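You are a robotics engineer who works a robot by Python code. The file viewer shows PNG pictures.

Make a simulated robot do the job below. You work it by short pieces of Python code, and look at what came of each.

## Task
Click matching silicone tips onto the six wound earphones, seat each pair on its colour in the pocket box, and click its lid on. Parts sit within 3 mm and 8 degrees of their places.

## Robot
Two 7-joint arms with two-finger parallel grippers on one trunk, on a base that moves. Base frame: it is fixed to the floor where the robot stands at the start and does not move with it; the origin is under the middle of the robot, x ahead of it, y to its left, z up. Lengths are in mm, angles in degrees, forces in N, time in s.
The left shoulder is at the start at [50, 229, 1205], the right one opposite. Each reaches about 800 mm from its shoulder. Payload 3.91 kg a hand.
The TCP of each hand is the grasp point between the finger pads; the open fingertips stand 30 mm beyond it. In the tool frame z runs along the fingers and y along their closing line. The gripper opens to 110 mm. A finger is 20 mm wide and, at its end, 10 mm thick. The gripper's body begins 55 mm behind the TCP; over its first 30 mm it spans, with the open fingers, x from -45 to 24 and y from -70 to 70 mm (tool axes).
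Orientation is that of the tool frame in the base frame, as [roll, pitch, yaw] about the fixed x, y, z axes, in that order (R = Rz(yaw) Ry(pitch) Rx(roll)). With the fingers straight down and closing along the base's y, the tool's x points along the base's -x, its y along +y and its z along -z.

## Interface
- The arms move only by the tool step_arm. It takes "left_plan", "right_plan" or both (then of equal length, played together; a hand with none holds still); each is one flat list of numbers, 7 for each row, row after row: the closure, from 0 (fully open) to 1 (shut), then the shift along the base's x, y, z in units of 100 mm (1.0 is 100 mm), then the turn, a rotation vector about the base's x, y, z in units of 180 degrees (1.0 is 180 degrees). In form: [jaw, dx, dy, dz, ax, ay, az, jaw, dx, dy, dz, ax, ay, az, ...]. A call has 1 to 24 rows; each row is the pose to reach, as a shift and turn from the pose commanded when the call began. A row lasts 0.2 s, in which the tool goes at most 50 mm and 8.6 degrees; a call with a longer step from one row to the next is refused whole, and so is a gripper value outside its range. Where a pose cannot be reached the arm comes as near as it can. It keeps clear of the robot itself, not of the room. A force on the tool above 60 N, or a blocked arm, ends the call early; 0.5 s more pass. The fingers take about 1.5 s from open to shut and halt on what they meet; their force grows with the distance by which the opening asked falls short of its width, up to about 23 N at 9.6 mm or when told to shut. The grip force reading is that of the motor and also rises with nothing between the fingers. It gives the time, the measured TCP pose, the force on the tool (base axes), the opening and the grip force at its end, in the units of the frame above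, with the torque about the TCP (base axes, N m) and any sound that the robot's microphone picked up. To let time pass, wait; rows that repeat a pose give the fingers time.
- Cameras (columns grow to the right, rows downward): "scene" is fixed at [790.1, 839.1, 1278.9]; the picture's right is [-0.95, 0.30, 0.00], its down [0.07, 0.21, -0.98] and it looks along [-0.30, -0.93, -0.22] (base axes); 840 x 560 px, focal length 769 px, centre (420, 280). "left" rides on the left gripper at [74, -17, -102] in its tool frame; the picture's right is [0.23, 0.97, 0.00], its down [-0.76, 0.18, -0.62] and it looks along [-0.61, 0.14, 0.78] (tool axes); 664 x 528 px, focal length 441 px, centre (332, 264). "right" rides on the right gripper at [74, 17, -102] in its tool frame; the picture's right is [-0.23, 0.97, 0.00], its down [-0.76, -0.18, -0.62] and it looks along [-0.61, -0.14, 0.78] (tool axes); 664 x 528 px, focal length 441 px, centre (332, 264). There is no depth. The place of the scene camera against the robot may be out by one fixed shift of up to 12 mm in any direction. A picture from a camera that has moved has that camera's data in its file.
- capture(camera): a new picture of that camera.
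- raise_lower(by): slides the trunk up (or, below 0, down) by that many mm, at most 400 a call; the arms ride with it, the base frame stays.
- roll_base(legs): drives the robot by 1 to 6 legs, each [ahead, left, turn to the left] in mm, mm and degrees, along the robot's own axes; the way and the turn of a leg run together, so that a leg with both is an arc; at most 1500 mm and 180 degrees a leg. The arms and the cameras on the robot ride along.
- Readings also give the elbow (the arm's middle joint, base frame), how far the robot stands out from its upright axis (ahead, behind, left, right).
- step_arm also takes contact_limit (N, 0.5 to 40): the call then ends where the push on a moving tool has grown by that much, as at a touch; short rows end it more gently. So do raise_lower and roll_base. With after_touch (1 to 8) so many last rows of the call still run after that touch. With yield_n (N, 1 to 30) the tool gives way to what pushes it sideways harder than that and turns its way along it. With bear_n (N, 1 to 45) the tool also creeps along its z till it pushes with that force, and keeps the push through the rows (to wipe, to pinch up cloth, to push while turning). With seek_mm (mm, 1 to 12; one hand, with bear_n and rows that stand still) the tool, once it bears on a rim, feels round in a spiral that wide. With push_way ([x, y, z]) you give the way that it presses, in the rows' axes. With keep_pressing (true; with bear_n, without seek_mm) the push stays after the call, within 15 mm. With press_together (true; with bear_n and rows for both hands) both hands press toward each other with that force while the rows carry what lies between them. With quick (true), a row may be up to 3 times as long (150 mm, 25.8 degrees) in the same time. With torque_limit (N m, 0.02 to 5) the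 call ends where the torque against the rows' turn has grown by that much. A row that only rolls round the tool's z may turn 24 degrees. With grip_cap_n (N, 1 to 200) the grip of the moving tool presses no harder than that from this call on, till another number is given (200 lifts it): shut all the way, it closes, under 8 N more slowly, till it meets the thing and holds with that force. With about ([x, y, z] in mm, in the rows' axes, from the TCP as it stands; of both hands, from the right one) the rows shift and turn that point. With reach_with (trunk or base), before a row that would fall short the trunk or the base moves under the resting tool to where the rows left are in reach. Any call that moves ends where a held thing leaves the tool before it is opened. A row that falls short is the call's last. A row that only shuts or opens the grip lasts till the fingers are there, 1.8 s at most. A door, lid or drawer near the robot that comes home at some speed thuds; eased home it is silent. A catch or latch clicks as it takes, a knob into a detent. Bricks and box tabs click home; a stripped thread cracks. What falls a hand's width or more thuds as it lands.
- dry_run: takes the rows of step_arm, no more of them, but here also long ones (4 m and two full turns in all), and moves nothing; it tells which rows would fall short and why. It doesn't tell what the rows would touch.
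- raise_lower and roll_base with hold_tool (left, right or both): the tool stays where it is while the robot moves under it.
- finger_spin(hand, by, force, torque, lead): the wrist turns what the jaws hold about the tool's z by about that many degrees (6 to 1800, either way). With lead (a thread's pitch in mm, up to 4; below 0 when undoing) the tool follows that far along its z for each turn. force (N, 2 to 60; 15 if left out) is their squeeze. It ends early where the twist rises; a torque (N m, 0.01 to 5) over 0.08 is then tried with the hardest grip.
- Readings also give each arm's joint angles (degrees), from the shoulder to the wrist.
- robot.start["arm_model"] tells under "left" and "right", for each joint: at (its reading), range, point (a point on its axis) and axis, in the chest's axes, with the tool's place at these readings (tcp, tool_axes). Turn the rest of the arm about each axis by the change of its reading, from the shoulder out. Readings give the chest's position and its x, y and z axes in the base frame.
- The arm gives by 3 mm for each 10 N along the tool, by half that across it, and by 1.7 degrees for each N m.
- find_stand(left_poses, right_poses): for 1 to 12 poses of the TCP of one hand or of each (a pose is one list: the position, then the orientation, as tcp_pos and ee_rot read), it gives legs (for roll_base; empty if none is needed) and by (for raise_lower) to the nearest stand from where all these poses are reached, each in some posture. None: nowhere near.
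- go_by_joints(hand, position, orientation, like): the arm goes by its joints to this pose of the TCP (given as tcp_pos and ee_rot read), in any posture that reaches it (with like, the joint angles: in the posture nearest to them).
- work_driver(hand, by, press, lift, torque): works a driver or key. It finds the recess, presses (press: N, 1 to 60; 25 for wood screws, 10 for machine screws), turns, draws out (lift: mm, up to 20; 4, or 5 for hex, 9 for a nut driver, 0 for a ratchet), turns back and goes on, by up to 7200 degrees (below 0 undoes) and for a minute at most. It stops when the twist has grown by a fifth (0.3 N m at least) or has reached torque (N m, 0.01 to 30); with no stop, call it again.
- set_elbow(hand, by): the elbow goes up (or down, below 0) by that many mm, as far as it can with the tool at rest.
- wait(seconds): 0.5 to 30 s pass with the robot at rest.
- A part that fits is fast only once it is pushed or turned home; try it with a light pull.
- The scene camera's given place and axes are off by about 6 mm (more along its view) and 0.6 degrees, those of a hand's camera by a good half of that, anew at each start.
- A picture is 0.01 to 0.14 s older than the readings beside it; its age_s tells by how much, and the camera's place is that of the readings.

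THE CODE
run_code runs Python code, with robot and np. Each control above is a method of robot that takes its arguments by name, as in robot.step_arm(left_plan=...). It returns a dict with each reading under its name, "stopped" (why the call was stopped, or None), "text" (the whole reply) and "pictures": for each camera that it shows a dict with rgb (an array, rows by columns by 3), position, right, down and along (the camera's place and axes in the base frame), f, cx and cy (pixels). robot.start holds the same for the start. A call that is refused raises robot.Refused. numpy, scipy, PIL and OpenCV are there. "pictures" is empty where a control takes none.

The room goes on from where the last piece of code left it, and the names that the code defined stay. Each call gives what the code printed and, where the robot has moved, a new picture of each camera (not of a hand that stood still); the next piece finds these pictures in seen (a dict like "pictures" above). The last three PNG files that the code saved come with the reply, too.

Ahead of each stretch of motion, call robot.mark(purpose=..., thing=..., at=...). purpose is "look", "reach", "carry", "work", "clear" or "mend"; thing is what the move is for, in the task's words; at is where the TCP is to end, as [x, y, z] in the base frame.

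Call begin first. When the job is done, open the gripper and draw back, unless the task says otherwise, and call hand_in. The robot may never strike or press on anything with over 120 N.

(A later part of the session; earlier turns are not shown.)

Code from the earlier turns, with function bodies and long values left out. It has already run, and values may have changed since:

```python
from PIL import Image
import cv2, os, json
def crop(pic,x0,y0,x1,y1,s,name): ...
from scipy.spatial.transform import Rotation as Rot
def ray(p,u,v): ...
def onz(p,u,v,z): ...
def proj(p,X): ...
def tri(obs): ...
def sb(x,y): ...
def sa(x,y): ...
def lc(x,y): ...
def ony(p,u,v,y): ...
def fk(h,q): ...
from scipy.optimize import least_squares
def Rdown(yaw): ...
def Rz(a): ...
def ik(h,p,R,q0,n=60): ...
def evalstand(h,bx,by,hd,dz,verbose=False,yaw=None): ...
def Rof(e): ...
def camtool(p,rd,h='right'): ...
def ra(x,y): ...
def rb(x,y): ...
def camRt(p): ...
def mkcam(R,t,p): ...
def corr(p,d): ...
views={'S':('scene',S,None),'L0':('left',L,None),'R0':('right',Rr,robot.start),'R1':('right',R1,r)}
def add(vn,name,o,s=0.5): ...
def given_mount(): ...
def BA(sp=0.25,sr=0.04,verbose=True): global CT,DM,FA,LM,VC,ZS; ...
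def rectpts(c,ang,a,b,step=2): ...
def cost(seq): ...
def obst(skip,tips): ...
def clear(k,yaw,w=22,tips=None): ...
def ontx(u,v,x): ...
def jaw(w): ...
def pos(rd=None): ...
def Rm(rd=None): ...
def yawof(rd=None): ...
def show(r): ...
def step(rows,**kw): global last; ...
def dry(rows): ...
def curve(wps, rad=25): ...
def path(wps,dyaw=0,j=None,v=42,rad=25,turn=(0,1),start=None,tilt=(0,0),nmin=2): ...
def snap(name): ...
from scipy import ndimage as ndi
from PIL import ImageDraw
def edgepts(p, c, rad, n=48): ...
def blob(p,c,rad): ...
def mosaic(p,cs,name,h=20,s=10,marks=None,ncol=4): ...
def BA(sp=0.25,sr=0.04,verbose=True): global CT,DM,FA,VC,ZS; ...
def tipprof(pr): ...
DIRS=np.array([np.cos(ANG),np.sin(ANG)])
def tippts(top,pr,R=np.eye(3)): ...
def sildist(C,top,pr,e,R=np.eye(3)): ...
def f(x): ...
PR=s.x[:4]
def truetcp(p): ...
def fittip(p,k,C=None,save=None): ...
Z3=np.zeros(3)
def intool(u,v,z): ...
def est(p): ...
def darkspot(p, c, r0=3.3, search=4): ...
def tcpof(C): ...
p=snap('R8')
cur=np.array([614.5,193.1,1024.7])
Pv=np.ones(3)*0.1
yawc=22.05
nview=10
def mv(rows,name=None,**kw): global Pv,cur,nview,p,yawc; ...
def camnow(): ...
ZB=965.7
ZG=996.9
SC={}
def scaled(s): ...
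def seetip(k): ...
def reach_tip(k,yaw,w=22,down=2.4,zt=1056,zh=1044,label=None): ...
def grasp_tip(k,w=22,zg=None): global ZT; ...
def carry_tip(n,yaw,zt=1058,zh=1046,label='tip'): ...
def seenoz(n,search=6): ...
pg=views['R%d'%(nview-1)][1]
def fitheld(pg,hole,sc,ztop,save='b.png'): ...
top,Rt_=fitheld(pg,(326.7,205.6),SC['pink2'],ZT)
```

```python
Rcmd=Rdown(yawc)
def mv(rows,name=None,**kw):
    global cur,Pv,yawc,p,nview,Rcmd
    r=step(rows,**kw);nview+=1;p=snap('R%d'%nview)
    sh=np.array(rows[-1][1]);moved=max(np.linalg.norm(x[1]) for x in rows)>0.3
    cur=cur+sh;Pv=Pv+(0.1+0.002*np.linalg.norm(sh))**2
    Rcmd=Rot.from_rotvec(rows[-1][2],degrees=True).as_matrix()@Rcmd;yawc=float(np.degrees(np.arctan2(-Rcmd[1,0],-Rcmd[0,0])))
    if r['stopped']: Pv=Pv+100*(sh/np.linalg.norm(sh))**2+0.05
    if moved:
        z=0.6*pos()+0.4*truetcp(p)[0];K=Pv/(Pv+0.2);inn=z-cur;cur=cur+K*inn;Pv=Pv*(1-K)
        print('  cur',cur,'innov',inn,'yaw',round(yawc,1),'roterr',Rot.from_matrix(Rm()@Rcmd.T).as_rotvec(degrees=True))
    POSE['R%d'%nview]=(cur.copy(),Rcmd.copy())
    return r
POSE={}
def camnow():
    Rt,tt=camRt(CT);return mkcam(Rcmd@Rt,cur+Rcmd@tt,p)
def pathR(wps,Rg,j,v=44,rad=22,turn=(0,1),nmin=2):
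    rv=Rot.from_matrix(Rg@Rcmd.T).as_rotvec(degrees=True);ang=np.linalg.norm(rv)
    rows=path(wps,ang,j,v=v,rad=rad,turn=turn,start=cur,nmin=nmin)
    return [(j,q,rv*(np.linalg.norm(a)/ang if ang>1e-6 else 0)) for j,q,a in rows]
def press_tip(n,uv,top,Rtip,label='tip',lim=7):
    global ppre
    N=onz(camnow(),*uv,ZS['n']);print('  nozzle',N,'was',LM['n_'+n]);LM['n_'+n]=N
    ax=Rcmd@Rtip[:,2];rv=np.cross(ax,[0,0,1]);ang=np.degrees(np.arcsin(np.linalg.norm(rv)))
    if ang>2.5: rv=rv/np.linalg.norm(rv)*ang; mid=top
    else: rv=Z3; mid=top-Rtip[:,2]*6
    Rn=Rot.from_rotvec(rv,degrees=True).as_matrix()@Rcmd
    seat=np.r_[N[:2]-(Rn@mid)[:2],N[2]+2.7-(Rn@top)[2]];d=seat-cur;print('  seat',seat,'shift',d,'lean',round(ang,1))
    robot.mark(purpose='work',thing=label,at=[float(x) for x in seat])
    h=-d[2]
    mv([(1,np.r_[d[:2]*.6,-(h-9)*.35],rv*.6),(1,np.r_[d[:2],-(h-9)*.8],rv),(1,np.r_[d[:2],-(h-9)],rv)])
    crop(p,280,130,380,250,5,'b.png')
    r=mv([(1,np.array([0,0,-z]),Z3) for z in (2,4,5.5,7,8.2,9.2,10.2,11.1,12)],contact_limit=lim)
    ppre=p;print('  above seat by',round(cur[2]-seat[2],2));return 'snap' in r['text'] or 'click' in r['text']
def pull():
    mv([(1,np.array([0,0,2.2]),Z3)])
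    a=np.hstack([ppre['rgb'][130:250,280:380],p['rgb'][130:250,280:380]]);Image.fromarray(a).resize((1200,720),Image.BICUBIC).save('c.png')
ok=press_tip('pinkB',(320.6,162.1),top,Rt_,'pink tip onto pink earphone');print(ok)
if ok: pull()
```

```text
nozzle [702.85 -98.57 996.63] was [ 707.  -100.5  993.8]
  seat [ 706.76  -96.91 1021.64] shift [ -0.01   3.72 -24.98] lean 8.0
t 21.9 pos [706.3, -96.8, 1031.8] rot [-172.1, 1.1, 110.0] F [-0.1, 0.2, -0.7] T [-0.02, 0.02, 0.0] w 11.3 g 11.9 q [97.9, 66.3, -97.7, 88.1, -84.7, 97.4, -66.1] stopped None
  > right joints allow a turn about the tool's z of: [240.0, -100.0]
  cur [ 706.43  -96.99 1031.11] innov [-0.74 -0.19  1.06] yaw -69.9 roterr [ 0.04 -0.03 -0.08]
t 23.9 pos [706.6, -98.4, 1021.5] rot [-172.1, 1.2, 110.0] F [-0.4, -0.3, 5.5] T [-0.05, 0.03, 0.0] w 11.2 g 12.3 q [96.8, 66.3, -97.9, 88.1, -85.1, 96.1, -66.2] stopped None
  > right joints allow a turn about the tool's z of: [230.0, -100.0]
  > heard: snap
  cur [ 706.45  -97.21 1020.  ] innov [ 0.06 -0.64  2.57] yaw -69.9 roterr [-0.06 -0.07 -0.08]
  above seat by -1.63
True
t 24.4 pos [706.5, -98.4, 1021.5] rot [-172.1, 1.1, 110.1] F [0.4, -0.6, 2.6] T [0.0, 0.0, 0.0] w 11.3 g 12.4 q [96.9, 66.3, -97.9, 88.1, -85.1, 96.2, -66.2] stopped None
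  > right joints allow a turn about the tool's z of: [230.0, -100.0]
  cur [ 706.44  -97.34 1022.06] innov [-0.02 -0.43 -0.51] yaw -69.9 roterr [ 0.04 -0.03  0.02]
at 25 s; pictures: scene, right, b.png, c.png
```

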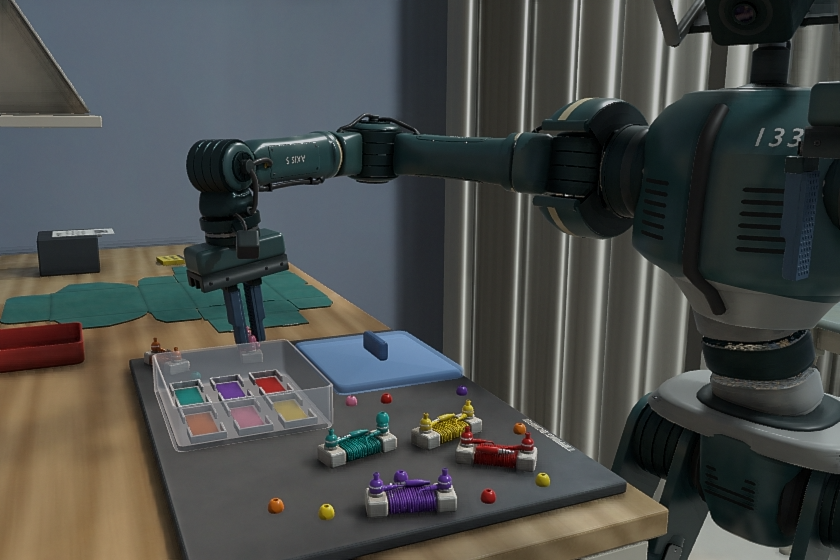

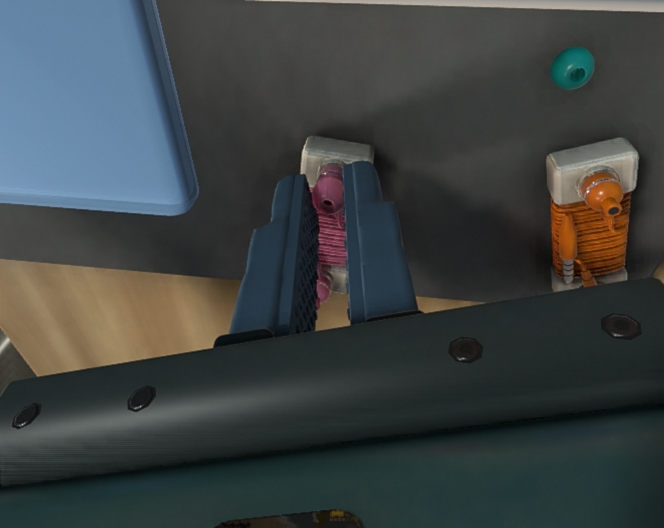

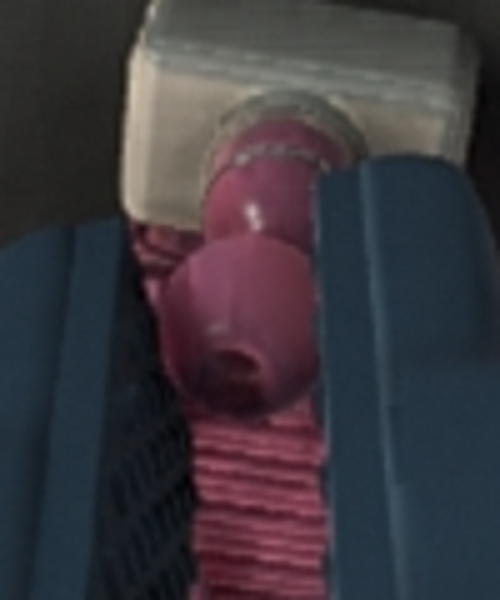

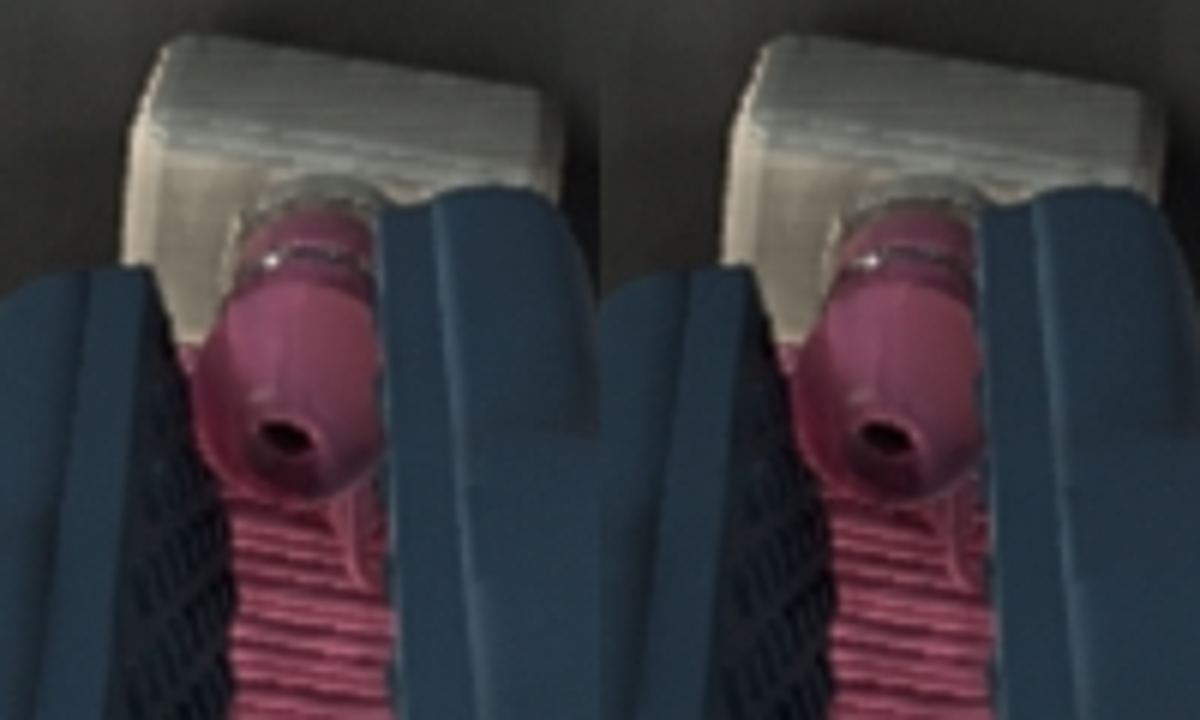

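```python
cur[2]=1021.3;ppre=p
pull()
print(robot.capture(camera='scene')['text'])
C=VC.get('x') or None
ph=views['R%d'%(nview-4)][1];cu,Rc_=POSE.get('R%d'%(nview-4),(np.array([706.77,-100.62,1046.62]),Rdown(-70)))
def camat(cu,Rc_,pic):
    Rt,tt=camRt(CT);return mkcam(Rc_@Rt,cu+Rc_@tt,pic)
Ch=camat(cu,Rc_,ph);print(cu)
mosaic(ph,[(561,152),(562,256),(517,37)],'a.png')
```

```text
t 25.2 pos [706.9, -96.9, 1023.0] rot [-172.1, 1.1, 110.1] F [-0.3, -0.7, 0.6] T [-0.01, -0.07, 0.02] w 11.3 g 12.1 q [96.9, 66.4, -97.8, 88.2, -85.0, 96.3, -66.1] stopped None
  > right joints allow a turn about the tool's z of: [230.0, -100.0]
  cur [ 706.53  -97.22 1023.3 ] innov [ 0.34  0.48 -0.78] yaw -69.9 roterr [ 0.04 -0.03  0.02]
taken
[ 706.77 -100.62 1046.62]
at 25 s; pictures: scene, c.png, a.png
```

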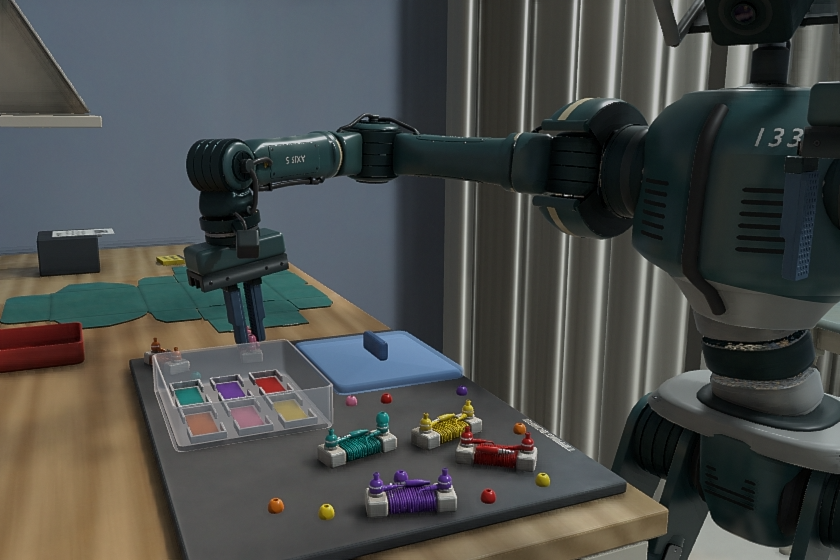

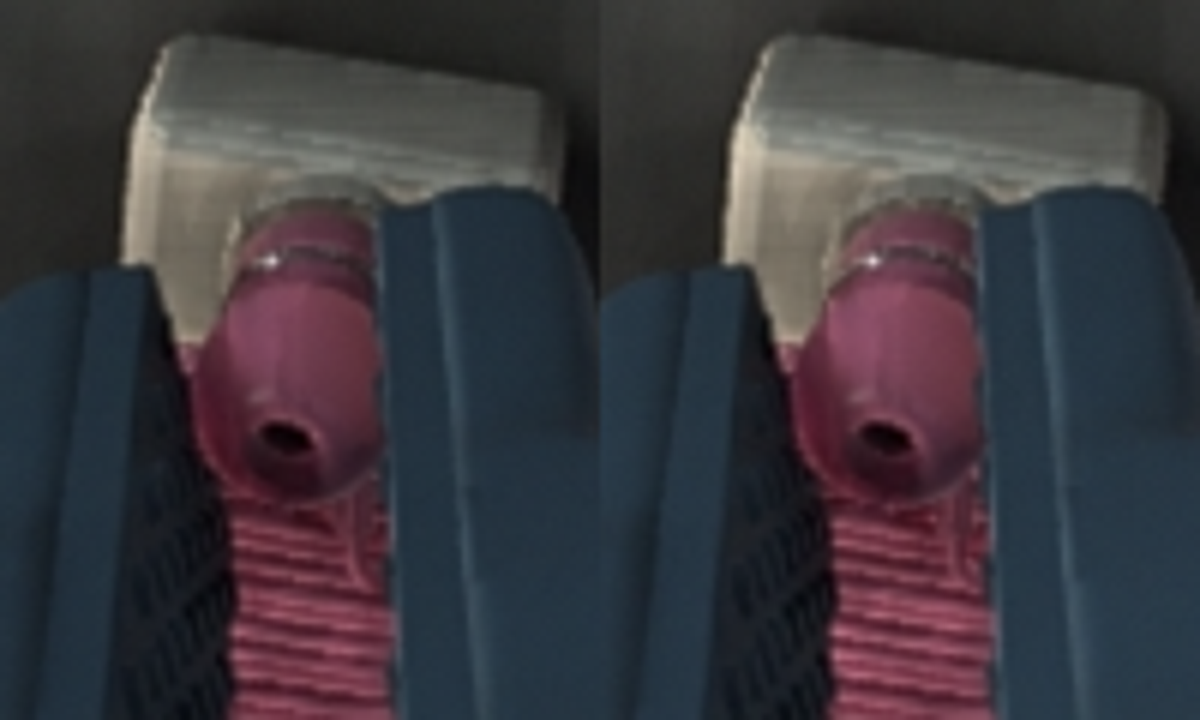

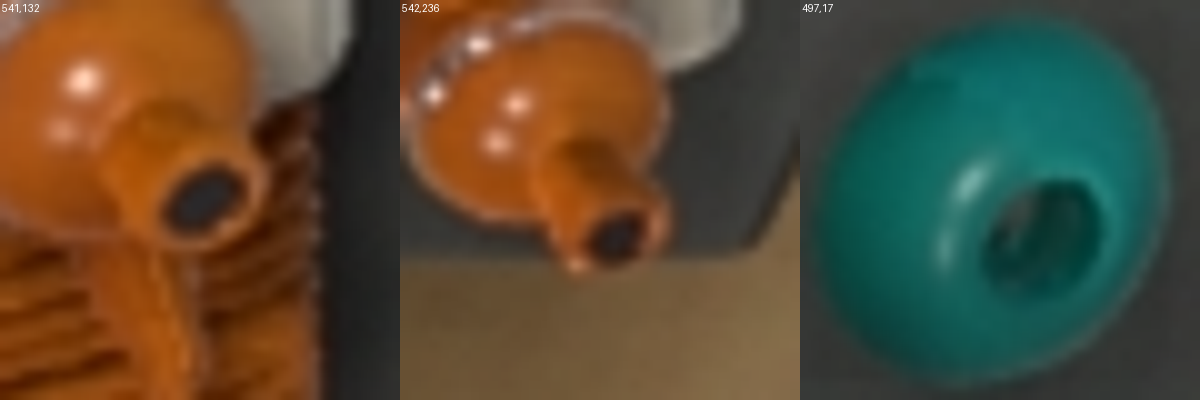

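```python
for n,uv,z in (('n_orB',(561.4,152.0),ZS['n']),('n_orA',(563.5,259.7),ZS['n']),('c_teal2',(521.3,40.8),ZS['h'])):
    X=onz(Ch,*uv,z);print(n,X,LM[n]);LM[n][:2]=X[:2]
print(np.linalg.norm(LM['n_orA'][:2]-LM['n_orB'][:2]))
LM['n_pinkA']=LM['n_pinkB']+[0,-54,0]
def reach_tip(k,yaw,w=22,down=2.0,zt=1056,zh=1044,label=None,via=None):
    T=LM['c_'+k];j=jaw(w);d0=np.array([0,0,-down])
    robot.mark(purpose='clear',thing='tipped earphone',at=[float(cur[0]),float(cur[1]),float(cur[2]-down)])
    mv(([(1,d0,Z3)] if down else [])+[(j,d0,Z3)])
    robot.mark(purpose='reach',thing=label or k[:-1]+' tip',at=[float(T[0]),float(T[1]),ZG])
    rows=pathR([[cur[0],cur[1],zt],[T[0],T[1],zt],[T[0],T[1],zh]],Rdown(yaw),j,turn=(0.1,1))
    tx=dry(rows);print(len(rows),tx)
    if 'every row' not in tx: raise Exception('reach')
    mv(rows);return seetip(k)
top=reach_tip('pink1',-83,down=1.7,zt=1060,label='pink tip')
```

```text
n_orB [791.61 -83.76 996.63] [792.32 -82.99 996.63]
n_orA [ 815.19 -132.38  996.63] [ 818.35 -131.84  993.82]
c_teal2 [771.47 -52.86 974.11] [772.61 -52.23 968.85]
54.03807967142465
t 25.9 pos [706.5, -97.9, 1022.2] rot [-172.1, 1.1, 110.0] F [0.0, -0.5, 0.7] T [0.0, -0.04, 0.04] w 22.4 g 0.1 q [96.7, 66.4, -97.8, 88.3, -85.1, 96.1, -66.1] stopped None
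  > right joints allow a turn about the tool's z of: [230.0, -100.0]
  cur [ 706.51  -97.28 1021.65] innov [-0.07 -0.26  0.21] yaw -69.9 roterr [ 0.04 -0.03 -0.08]
7 every row is in reach
t 27.8 pos [616.7, 79.0, 1042.4] rot [180.0, 0.0, 97.1] F [0.9, -0.2, 0.3] T [0.01, -0.01, 0.06] w 22.4 g 0.0 q [98.4, 51.8, -95.1, 109.3, -84.7, 89.7, -17.6] stopped None
  > right joints allow a turn about the tool's z of: [190.0, -150.0]
  cur [ 616.79   78.85 1043.16] innov [-0.77  1.53 -1.42] yaw -83.0 roterr [ 0.  -0.   0.1]
pink1 at [616.81  77.07 974.24] moved [-0.44 -0.88] scale 1.021 rms 0.18
at 28 s; pictures: scene, right, a.png
```

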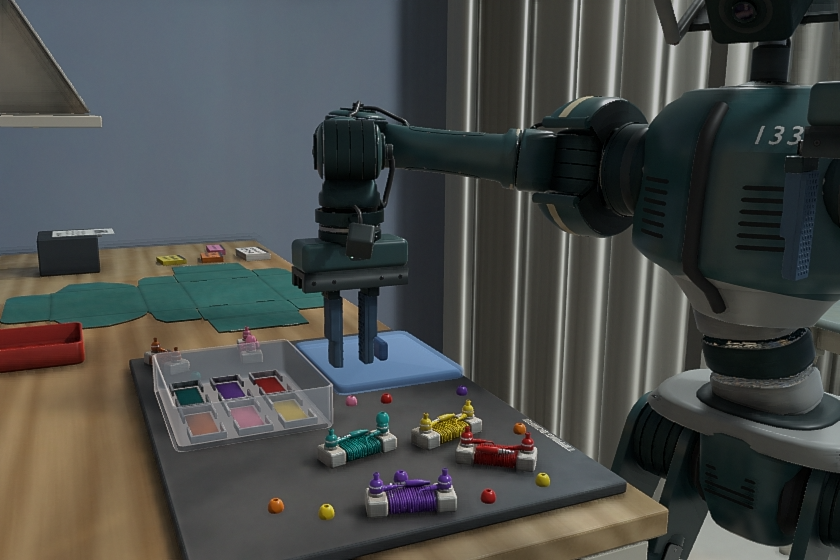

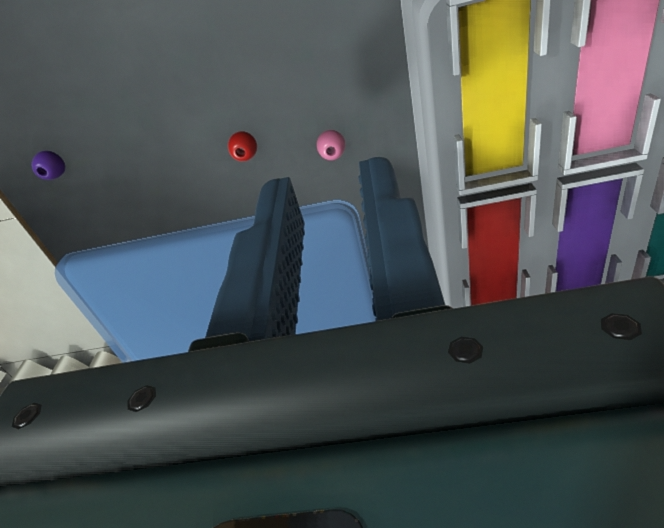

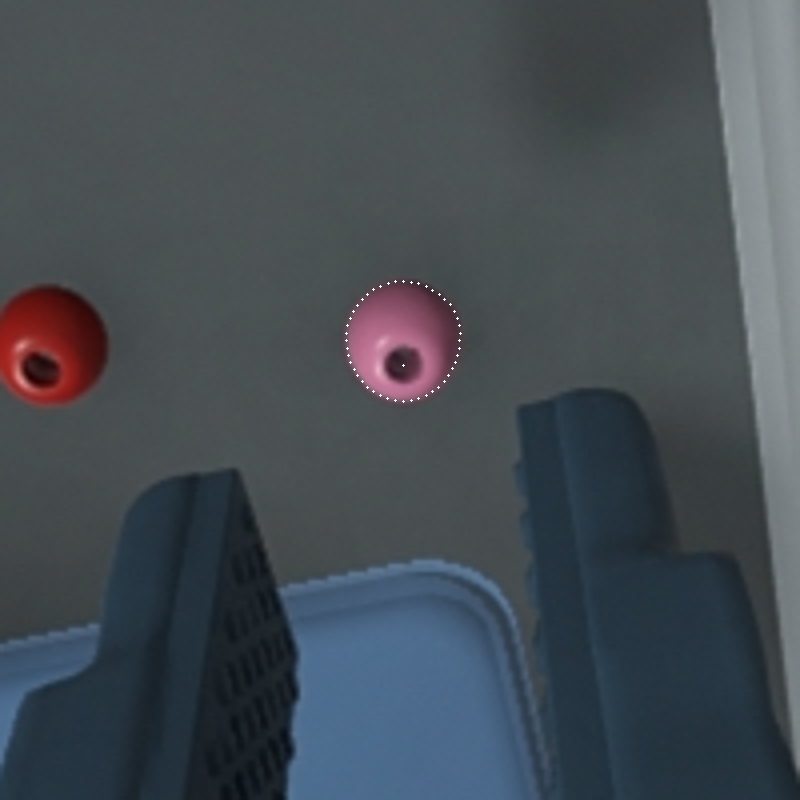

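```python
ZG=996.6
def findhole(pg,c0,search=7):
    im=np.log(pg['rgb'].astype(float).max(2)+8);im=ndi.gaussian_filter(im,0.5)
    best=None
    for dx in np.arange(-search,search+.01,.25):
        for dy in np.arange(-search,search+.01,.25):
            q=np.array(c0)+[dx,dy]
            s=lambda k:ndi.map_coordinates(im,[q[1]-.5+(4.9+k)*DIRS[1],q[0]-.5+(5.6+k)*DIRS[0]],order=1)
            v=np.tanh((s(1.)-s(-1.))/0.25).mean()
            if best is None or v>best[0]:best=(v,q)
    return best[1],best[0]
def held(k):
    global HT,HR
    hole,q=findhole(p,proj(CT,[0,0,ZT]));print('  hole',hole,round(q,2))
    HT,HR=fitheld(p,hole,SC[k],ZT)
grasp_tip('pink1');held('pink1');c=carry_tip('pinkA',-83,zt=1058,label='pink tip')
```

```text
t 30.2 pos [617.3, 77.5, 997.1] rot [-180.0, 0.0, 97.3] F [-1.6, -0.6, 2.8] T [-0.04, 0.03, -0.01] w 10.8 g 11.7 q [93.2, 52.2, -97.3, 109.4, -89.6, 84.9, -18.0] stopped None
  > right joints allow a turn about the tool's z of: [190.0, -150.0]
  cur [616.82  77.04 996.6 ] innov [ 0.03 -0.05  0.01] yaw -83.0 roterr [0.  0.  0.3]
  tip top in tool z 22.37
  hole [330.62 204.21] 0.66
  held: centre [ 0.88 -0.01] tilt [2.98 2.61] rms 0.24145227776580214
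9 every row is in reach
t 32.5 pos [704.3, -153.3, 1046.0] rot [-179.9, 0.1, 96.9] F [0.1, -0.5, 0.2] T [0.04, 0.04, 0.0] w 10.8 g 12.8 q [97.3, 77.8, -92.9, 93.3, -88.1, 94.3, -59.2] stopped None
  > right joints allow a turn about the tool's z of: [230.0, -110.0]
  cur [ 703.39 -153.1  1045.94] innov [ 0.78 -0.77 -0.08] yaw -83.0 roterr [-0.11  0.09 -0.1 ]
  nozzle predicted [328.68 167.85] found [327.88 166.25]
at 32 s; pictures: scene, right, b.png, a.png
```

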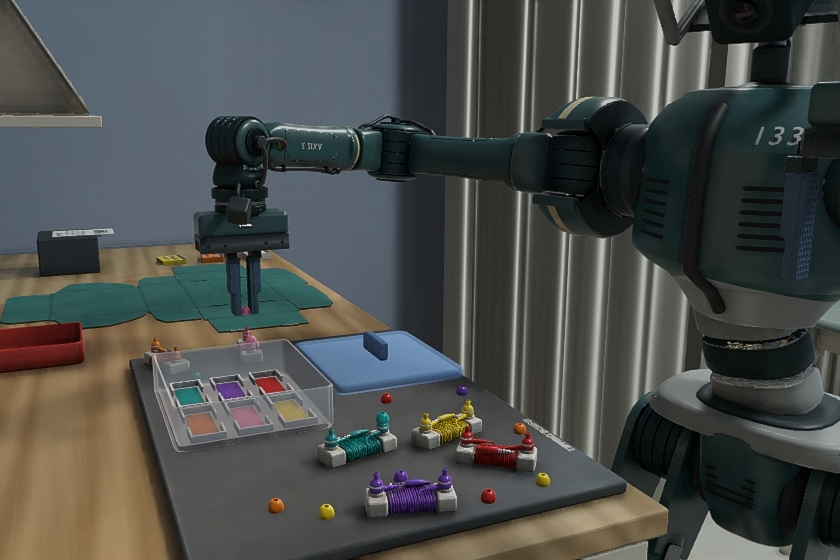

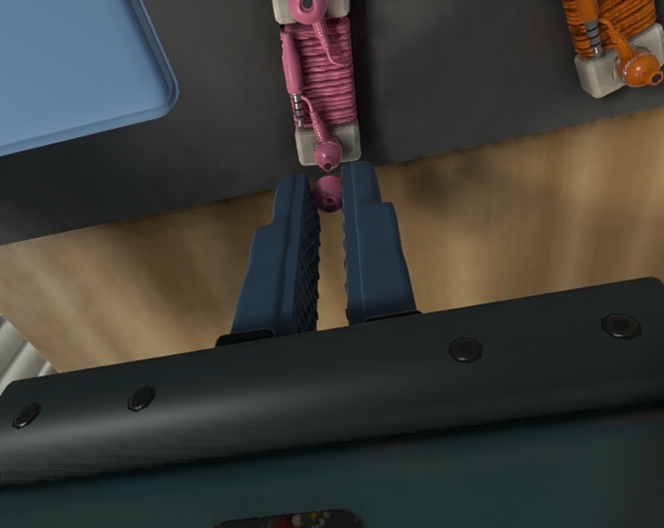

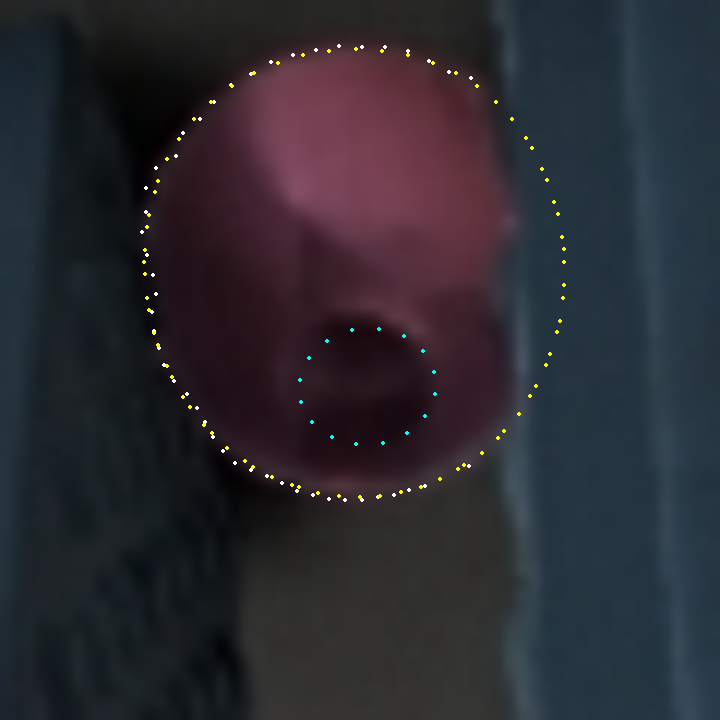

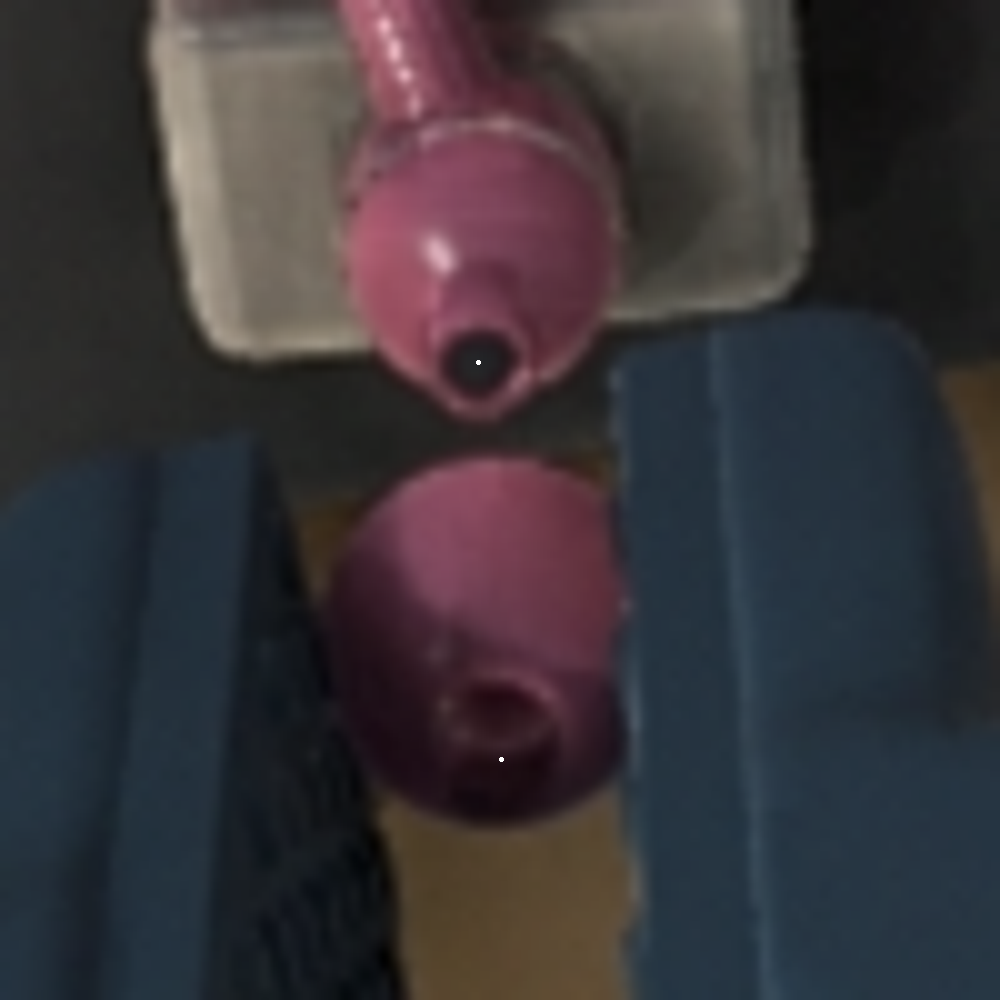

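```python
def press_tip(n,uv,label='tip',lim=5,leanmin=5):
    global ppre,SEAT
    top,Rtip=HT,HR
    N=onz(camnow(),*uv,ZS['n']);print('  nozzle',N,'was',LM['n_'+n]);LM['n_'+n]=N
    ax=Rcmd@Rtip[:,2];rv=np.cross(ax,[0,0,1]);ang=np.degrees(np.arcsin(np.linalg.norm(rv)))
    if ang>leanmin: rv=rv/np.linalg.norm(rv)*min(ang,12); mid=top-Rtip[:,2]*6
    else: rv=Z3; mid=top-Rtip[:,2]*6
    Rn=Rot.from_rotvec(rv,degrees=True).as_matrix()@Rcmd
    seat=np.r_[N[:2]-(Rn@mid)[:2],N[2]+2.7-(Rn@top)[2]];d=seat-cur;print('  seat',seat,'shift',d,'lean',round(ang,1));SEAT=seat
    robot.mark(purpose='work',thing=label,at=[float(x) for x in seat])
    h=-d[2]
    mv([(1,np.r_[d[:2]*.6,-(h-9)*.35],rv*.6),(1,np.r_[d[:2],-(h-9)*.8],rv),(1,np.r_[d[:2],-(h-9)],rv)])
    r=mv([(1,np.array([0,0,-z]),Z3) for z in (2.2,4.2,6,7.5,8.8,9.8,10.7,11.6,12.5,13.4)],contact_limit=lim)
    ppre=p;print('  above seat by',round(cur[2]-seat[2],2));return ('snap' in r['text'] or 'click' in r['text']) and bool(r['stopped'])
def pull():
    mv([(1,np.array([0,0,2.2]),Z3)])
    a=np.hstack([ppre['rgb'][130:250,280:380],p['rgb'][130:250,280:380]]);Image.fromarray(a).resize((1000,600),Image.BICUBIC).save('c.png')
    g=lambda q:q['rgb'][160:186,316:341].astype(np.float32).mean(2)
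    sc=[np.abs(ndi.shift(g(ppre),(dy,0),order=1,mode='nearest')-g(p))[4:-4].mean() for dy in np.arange(-4,2.1,.5)]
    print('  earbud slid by px',np.arange(-4,2.1,.5)[np.argmin(sc)],'(free: about -3)')
ok=press_tip('pinkA',c,'pink tip onto pink earphone');print(ok)
if ok: pull()
```

```text
nozzle [ 702.62 -151.88  996.63] was [ 702.85 -152.57  996.63]
  seat [ 702.73 -152.74 1021.71] shift [ -0.66   0.36 -24.23] lean 4.0
t 33.3 pos [703.2, -152.9, 1030.8] rot [-179.9, 0.0, 96.9] F [-0.2, -0.5, -0.3] T [-0.01, 0.01, 0.04] w 10.8 g 12.3 q [95.6, 78.1, -93.5, 93.9, -88.6, 91.9, -59.0] stopped None
  > right joints allow a turn about the tool's z of: [230.0, -110.0]
  cur [ 702.63 -152.83 1030.74] innov [-0.22 -0.2   0.06] yaw -83.0 roterr [-0.01  0.1  -0.1 ]
t 35.5 pos [703.3, -153.1, 1023.2] rot [-179.9, 0.0, 96.9] F [-0.2, 0.3, 0.2] T [0.03, -0.02, 0.0] w 10.8 g 12.8 q [94.5, 78.2, -93.7, 93.9, -88.9, 90.7, -58.9] stopped stopped in row 8 (right hand): the force on the tool changed by as much as was asked; the commanded pose now lies on the row's line, as far along as the tool got
  > right joints allow a turn about the tool's z of: [230.0, -110.0]
  > heard: snap
  > stopped in row 8 (right hand): the force on the tool changed by as much as was asked; the commanded pose now lies on the row's line, as far along as the tool got
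  cur [ 702.6  -152.95 1023.25] innov [-0.07 -0.28  5.92] yaw -83.0 roterr [-0.01  0.1  -0.1 ]
  above seat by 1.54
True
t 35.9 pos [703.0, -153.8, 1024.7] rot [-179.9, 0.1, 96.9] F [0.5, 0.2, 0.1] T [-0.02, 0.02, -0.03] w 10.8 g 12.3 q [94.7, 78.2, -93.6, 94.0, -88.9, 91.0, -58.9] stopped None
  > right joints allow a turn about the tool's z of: [230.0, -110.0]
  cur [ 702.54 -153.15 1025.05] innov [-0.2  -0.62 -0.77] yaw -83.0 roterr [-0.11  0.09 -0.1 ]
  earbud slid by px 0.0 (free: about -3)
at 36 s; pictures: scene, right, c.png
```

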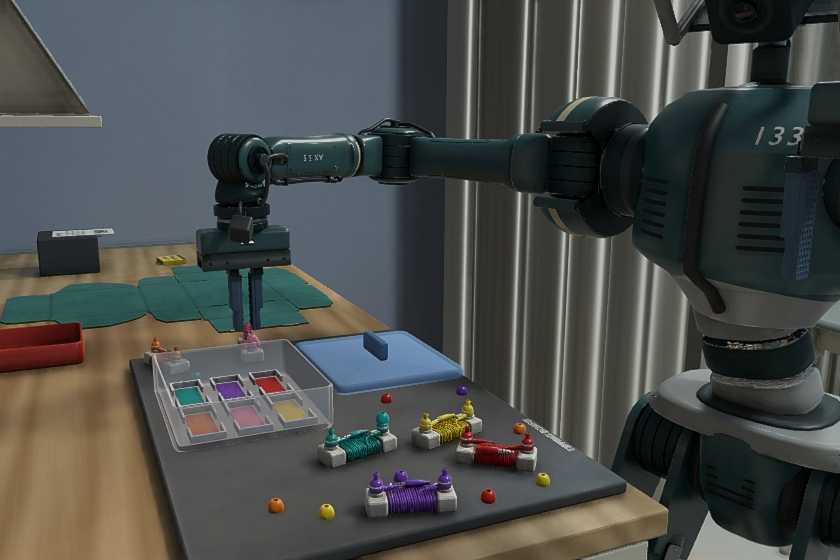

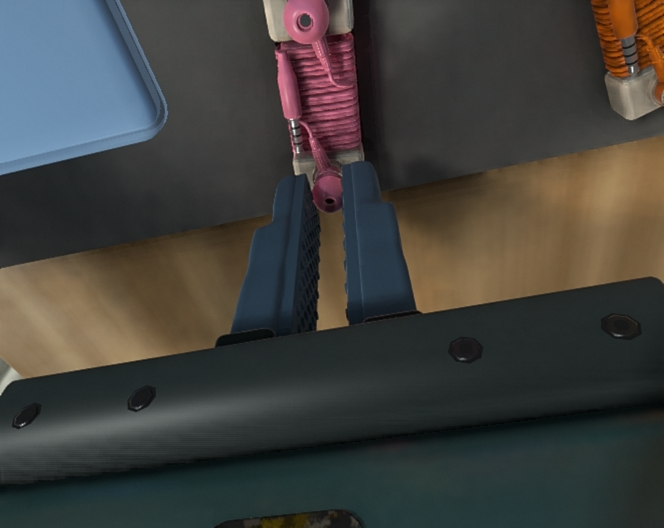

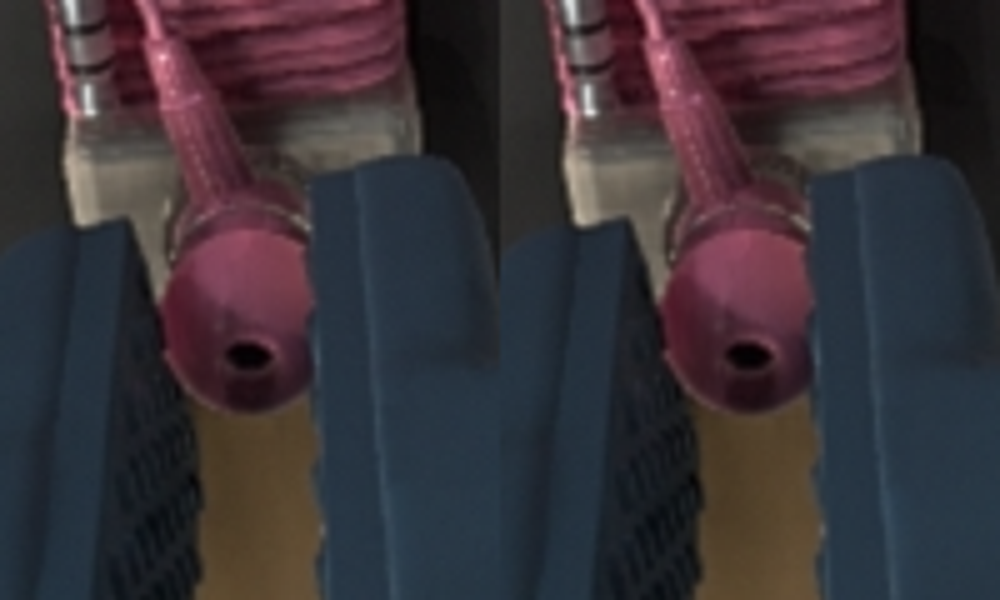

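```python
ZG=997.0
top=reach_tip('red1',-70,down=2.7,zt=1056,label='red tip')
grasp_tip('red1');held('red1');c=carry_tip('redA',-40,zt=1056,label='red tip')
```

```text
t 36.6 pos [704.1, -154.3, 1022.5] rot [-179.9, -0.1, 97.3] F [-0.3, 0.3, -0.1] T [0.01, -0.01, 0.01] w 21.7 g 0.1 q [94.4, 78.1, -93.7, 93.8, -89.0, 90.6, -59.5] stopped None
  > right joints allow a turn about the tool's z of: [230.0, -110.0]
  cur [ 702.74 -153.28 1022.32] innov [ 0.74 -0.45 -0.1 ] yaw -83.0 roterr [0.09 0.11 0.3 ]
9 every row is in reach
t 38.8 pos [578.5, 82.7, 1042.3] rot [-179.8, -0.1, 109.9] F [0.2, -0.3, -0.2] T [-0.02, 0.03, -0.01] w 21.7 g 0.1 q [95.1, 52.6, -90.8, 116.8, -85.6, 91.5, -23.5] stopped None
  > right joints allow a turn about the tool's z of: [190.0, -140.0]
  cur [ 578.98   82.34 1043.49] innov [-0.64  0.9  -0.73] yaw -70.0 roterr [ 0.03  0.22 -0.1 ]
red1 at [579.36  80.78 974.11] moved [-0.06 -0.95] scale 1.006 rms 0.2
t 41.4 pos [579.3, 80.8, 998.1] rot [-179.8, -0.1, 109.9] F [-0.3, 0.5, -0.8] T [0.03, 0.02, 0.02] w 10.6 g 11.7 q [89.8, 53.1, -93.5, 117.0, -91.6, 86.8, -23.8] stopped None
  > right joints allow a turn about the tool's z of: [190.0, -140.0]
  cur [579.3   80.72 997.4 ] innov [-0.14 -0.12  0.84] yaw -70.0 roterr [ 0.03  0.22 -0.1 ]
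  tip top in tool z 23.29
  hole [330.38 203.53] 0.71
  held: centre [ 1.08 -0.06] tilt [2.01 6.99] rms 0.15286375075928385
6 every row is in reach
t 43.2 pos [550.4, 239.8, 1046.5] rot [180.0, -0.1, 140.1] F [-0.2, -0.4, -0.2] T [-0.01, 0.04, 0.02] w 10.6 g 11.4 q [94.2, 22.9, -89.6, 99.0, -85.9, 91.4, -41.8] stopped None
  > right joints allow a turn about the tool's z of: [210.0, -130.0]
  cur [ 549.75  239.7  1046.37] innov [1.27 0.04 0.62] yaw -40.0 roterr [0.06 0.08 0.1 ]
  nozzle predicted [328.64 167.44] found [326.24 167.64]
at 43 s; pictures: scene, right, b.png, a.png
```

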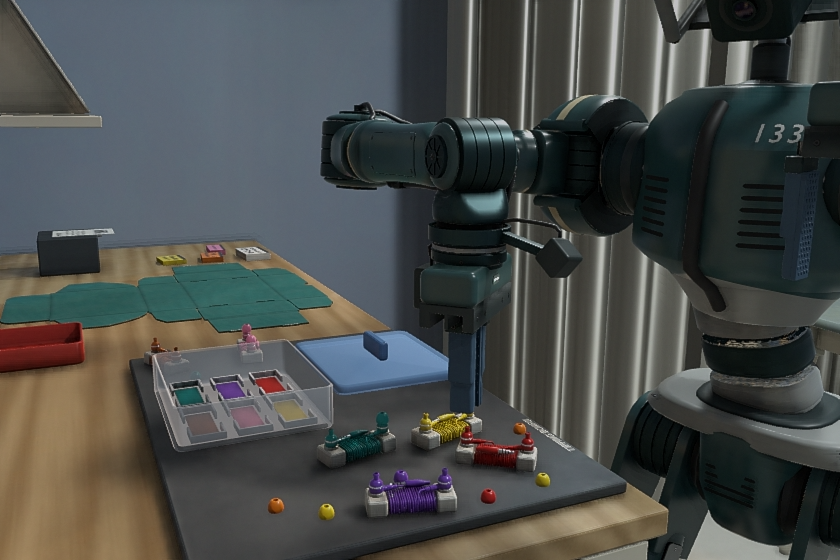

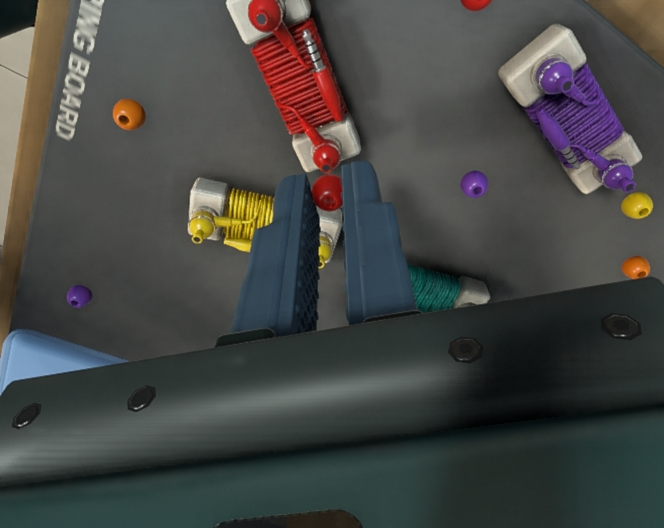

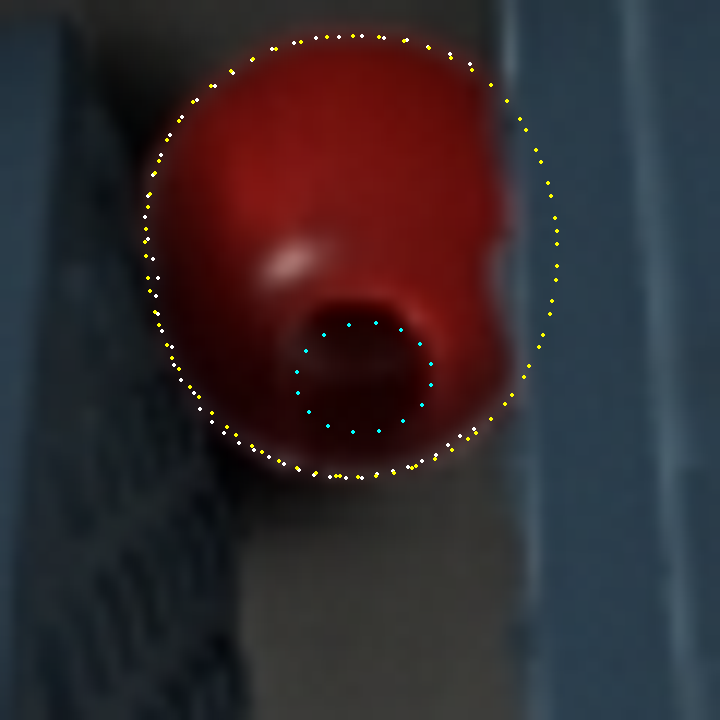

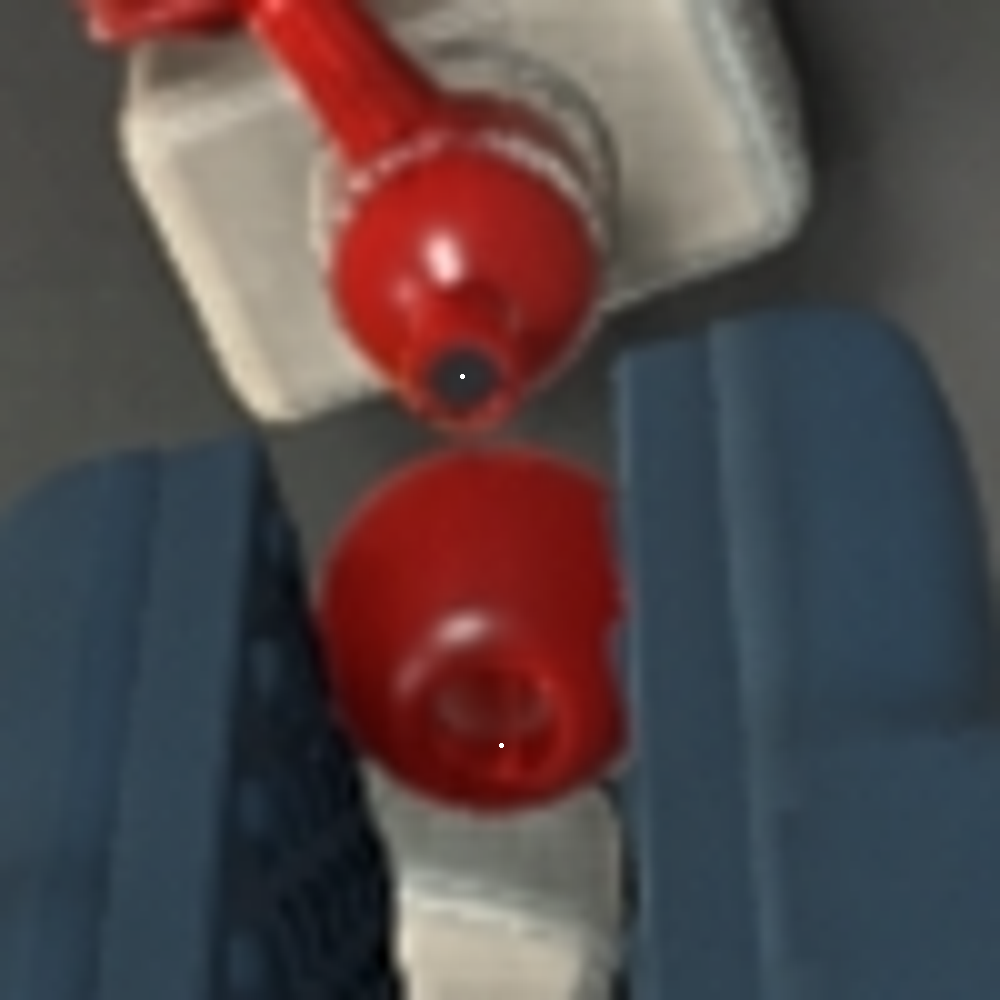

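```python
p_old=p;p=robot.capture(camera='right')['pictures']['right'];print(p['position'],p_old['position'])
c2=darkspot(p,c,3.7,3);print(c,c2)
g=lambda q:q['rgb'][0:150,100:600].astype(np.float32).mean(2)
print(cv2.phaseCorrelate(g(p_old),g(p)))
HT,HR=fitheld(views['R%d'%(nview-1)][1],(329.6,202.3),SC['red1'],ZT)
print(onz(camnow(),*c2,ZS['n']),LM['n_redA'])
for k in ('or1','pur1','pur2','yel2'):
    print(k,fittip(p,k,camnow())[0][:2]-LM['c_'+k][:2])
```

```text
[ 504.4  301.  1147.3] [ 504.4  301.  1147.3]
[326.24 167.64] [326.24 167.64]
((0.0027939326451189572, 0.0036262254128018867), 0.9869017568969727)
  held: centre [ 0.98 -0.1 ] tilt [1.1  1.11] rms 0.19039259327117705
[548.32 239.06 996.63] [549.01 239.68 996.63]
or1 [-0.71 -0.79]
pur1 [-0.74 -1.43]
pur2 [-0.44 -0.6 ]
yel2 [-0.84 -0.7 ]
at 43 s; pictures: b.png
```

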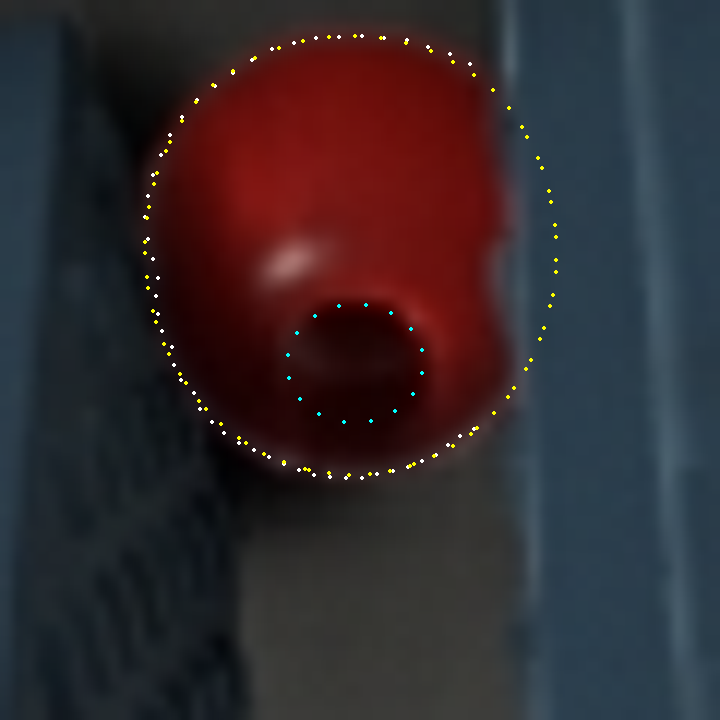

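```python
ok=press_tip('redA',c2,'red tip onto red earphone');print(ok)
if ok: pull()
crop(views['R%d'%(nview-2)][1],280,130,380,250,6,'b.png')
```

```text
nozzle [548.32 239.06 996.63] was [549.01 239.68 996.63]
  seat [ 549.14  238.51 1022.62] shift [ -0.62  -1.19 -23.75] lean 1.6
t 44.3 pos [549.0, 237.2, 1031.5] rot [-179.9, -0.1, 140.3] F [0.1, 0.5, -0.7] T [-0.02, 0.02, -0.01] w 10.6 g 12.4 q [92.8, 23.3, -90.6, 99.7, -87.3, 90.1, -41.7] stopped None
  > right joints allow a turn about the tool's z of: [210.0, -130.0]
  cur [ 549.04  238.09 1031.59] innov [-0.25 -1.03 -0.06] yaw -40.0 roterr [-0.01  0.14  0.3 ]
t 46.4 pos [550.3, 239.7, 1022.7] rot [-179.9, -0.1, 140.3] F [-0.4, 0.7, -0.3] T [-0.01, -0.02, 0.02] w 10.6 g 12.2 q [92.0, 23.2, -91.1, 99.6, -88.2, 89.4, -41.7] stopped stopped in row 8 (right hand): the force on the tool changed by as much as was asked; the commanded pose now lies on the row's line, as far along as the tool got
  > right joints allow a turn about the tool's z of: [210.0, -130.0]
  > heard: snap
  > stopped in row 8 (right hand): the force on the tool changed by as much as was asked; the commanded pose now lies on the row's line, as far along as the tool got
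  cur [ 549.44  238.45 1022.51] innov [0.96 0.84 4.33] yaw -40.0 roterr [-0.01  0.14  0.3 ]
  above seat by -0.11
True
t 47.6 pos [548.0, 238.3, 1025.1] rot [-179.9, 0.0, 140.3] F [0.0, -0.5, 0.2] T [-0.05, 0.02, 0.0] w 10.6 g 12.5 q [92.2, 23.1, -91.0, 99.7, -88.1, 89.6, -41.5] stopped None
  > right joints allow a turn about the tool's z of: [210.0, -130.0]
  cur [ 549.    238.39 1025.09] innov [-1.38 -0.18  0.74] yaw -40.0 roterr [-0.08  0.06  0.3 ]
  earbud slid by px 0.0 (free: about -3)
at 48 s; pictures: scene, right, c.png, b.png
```

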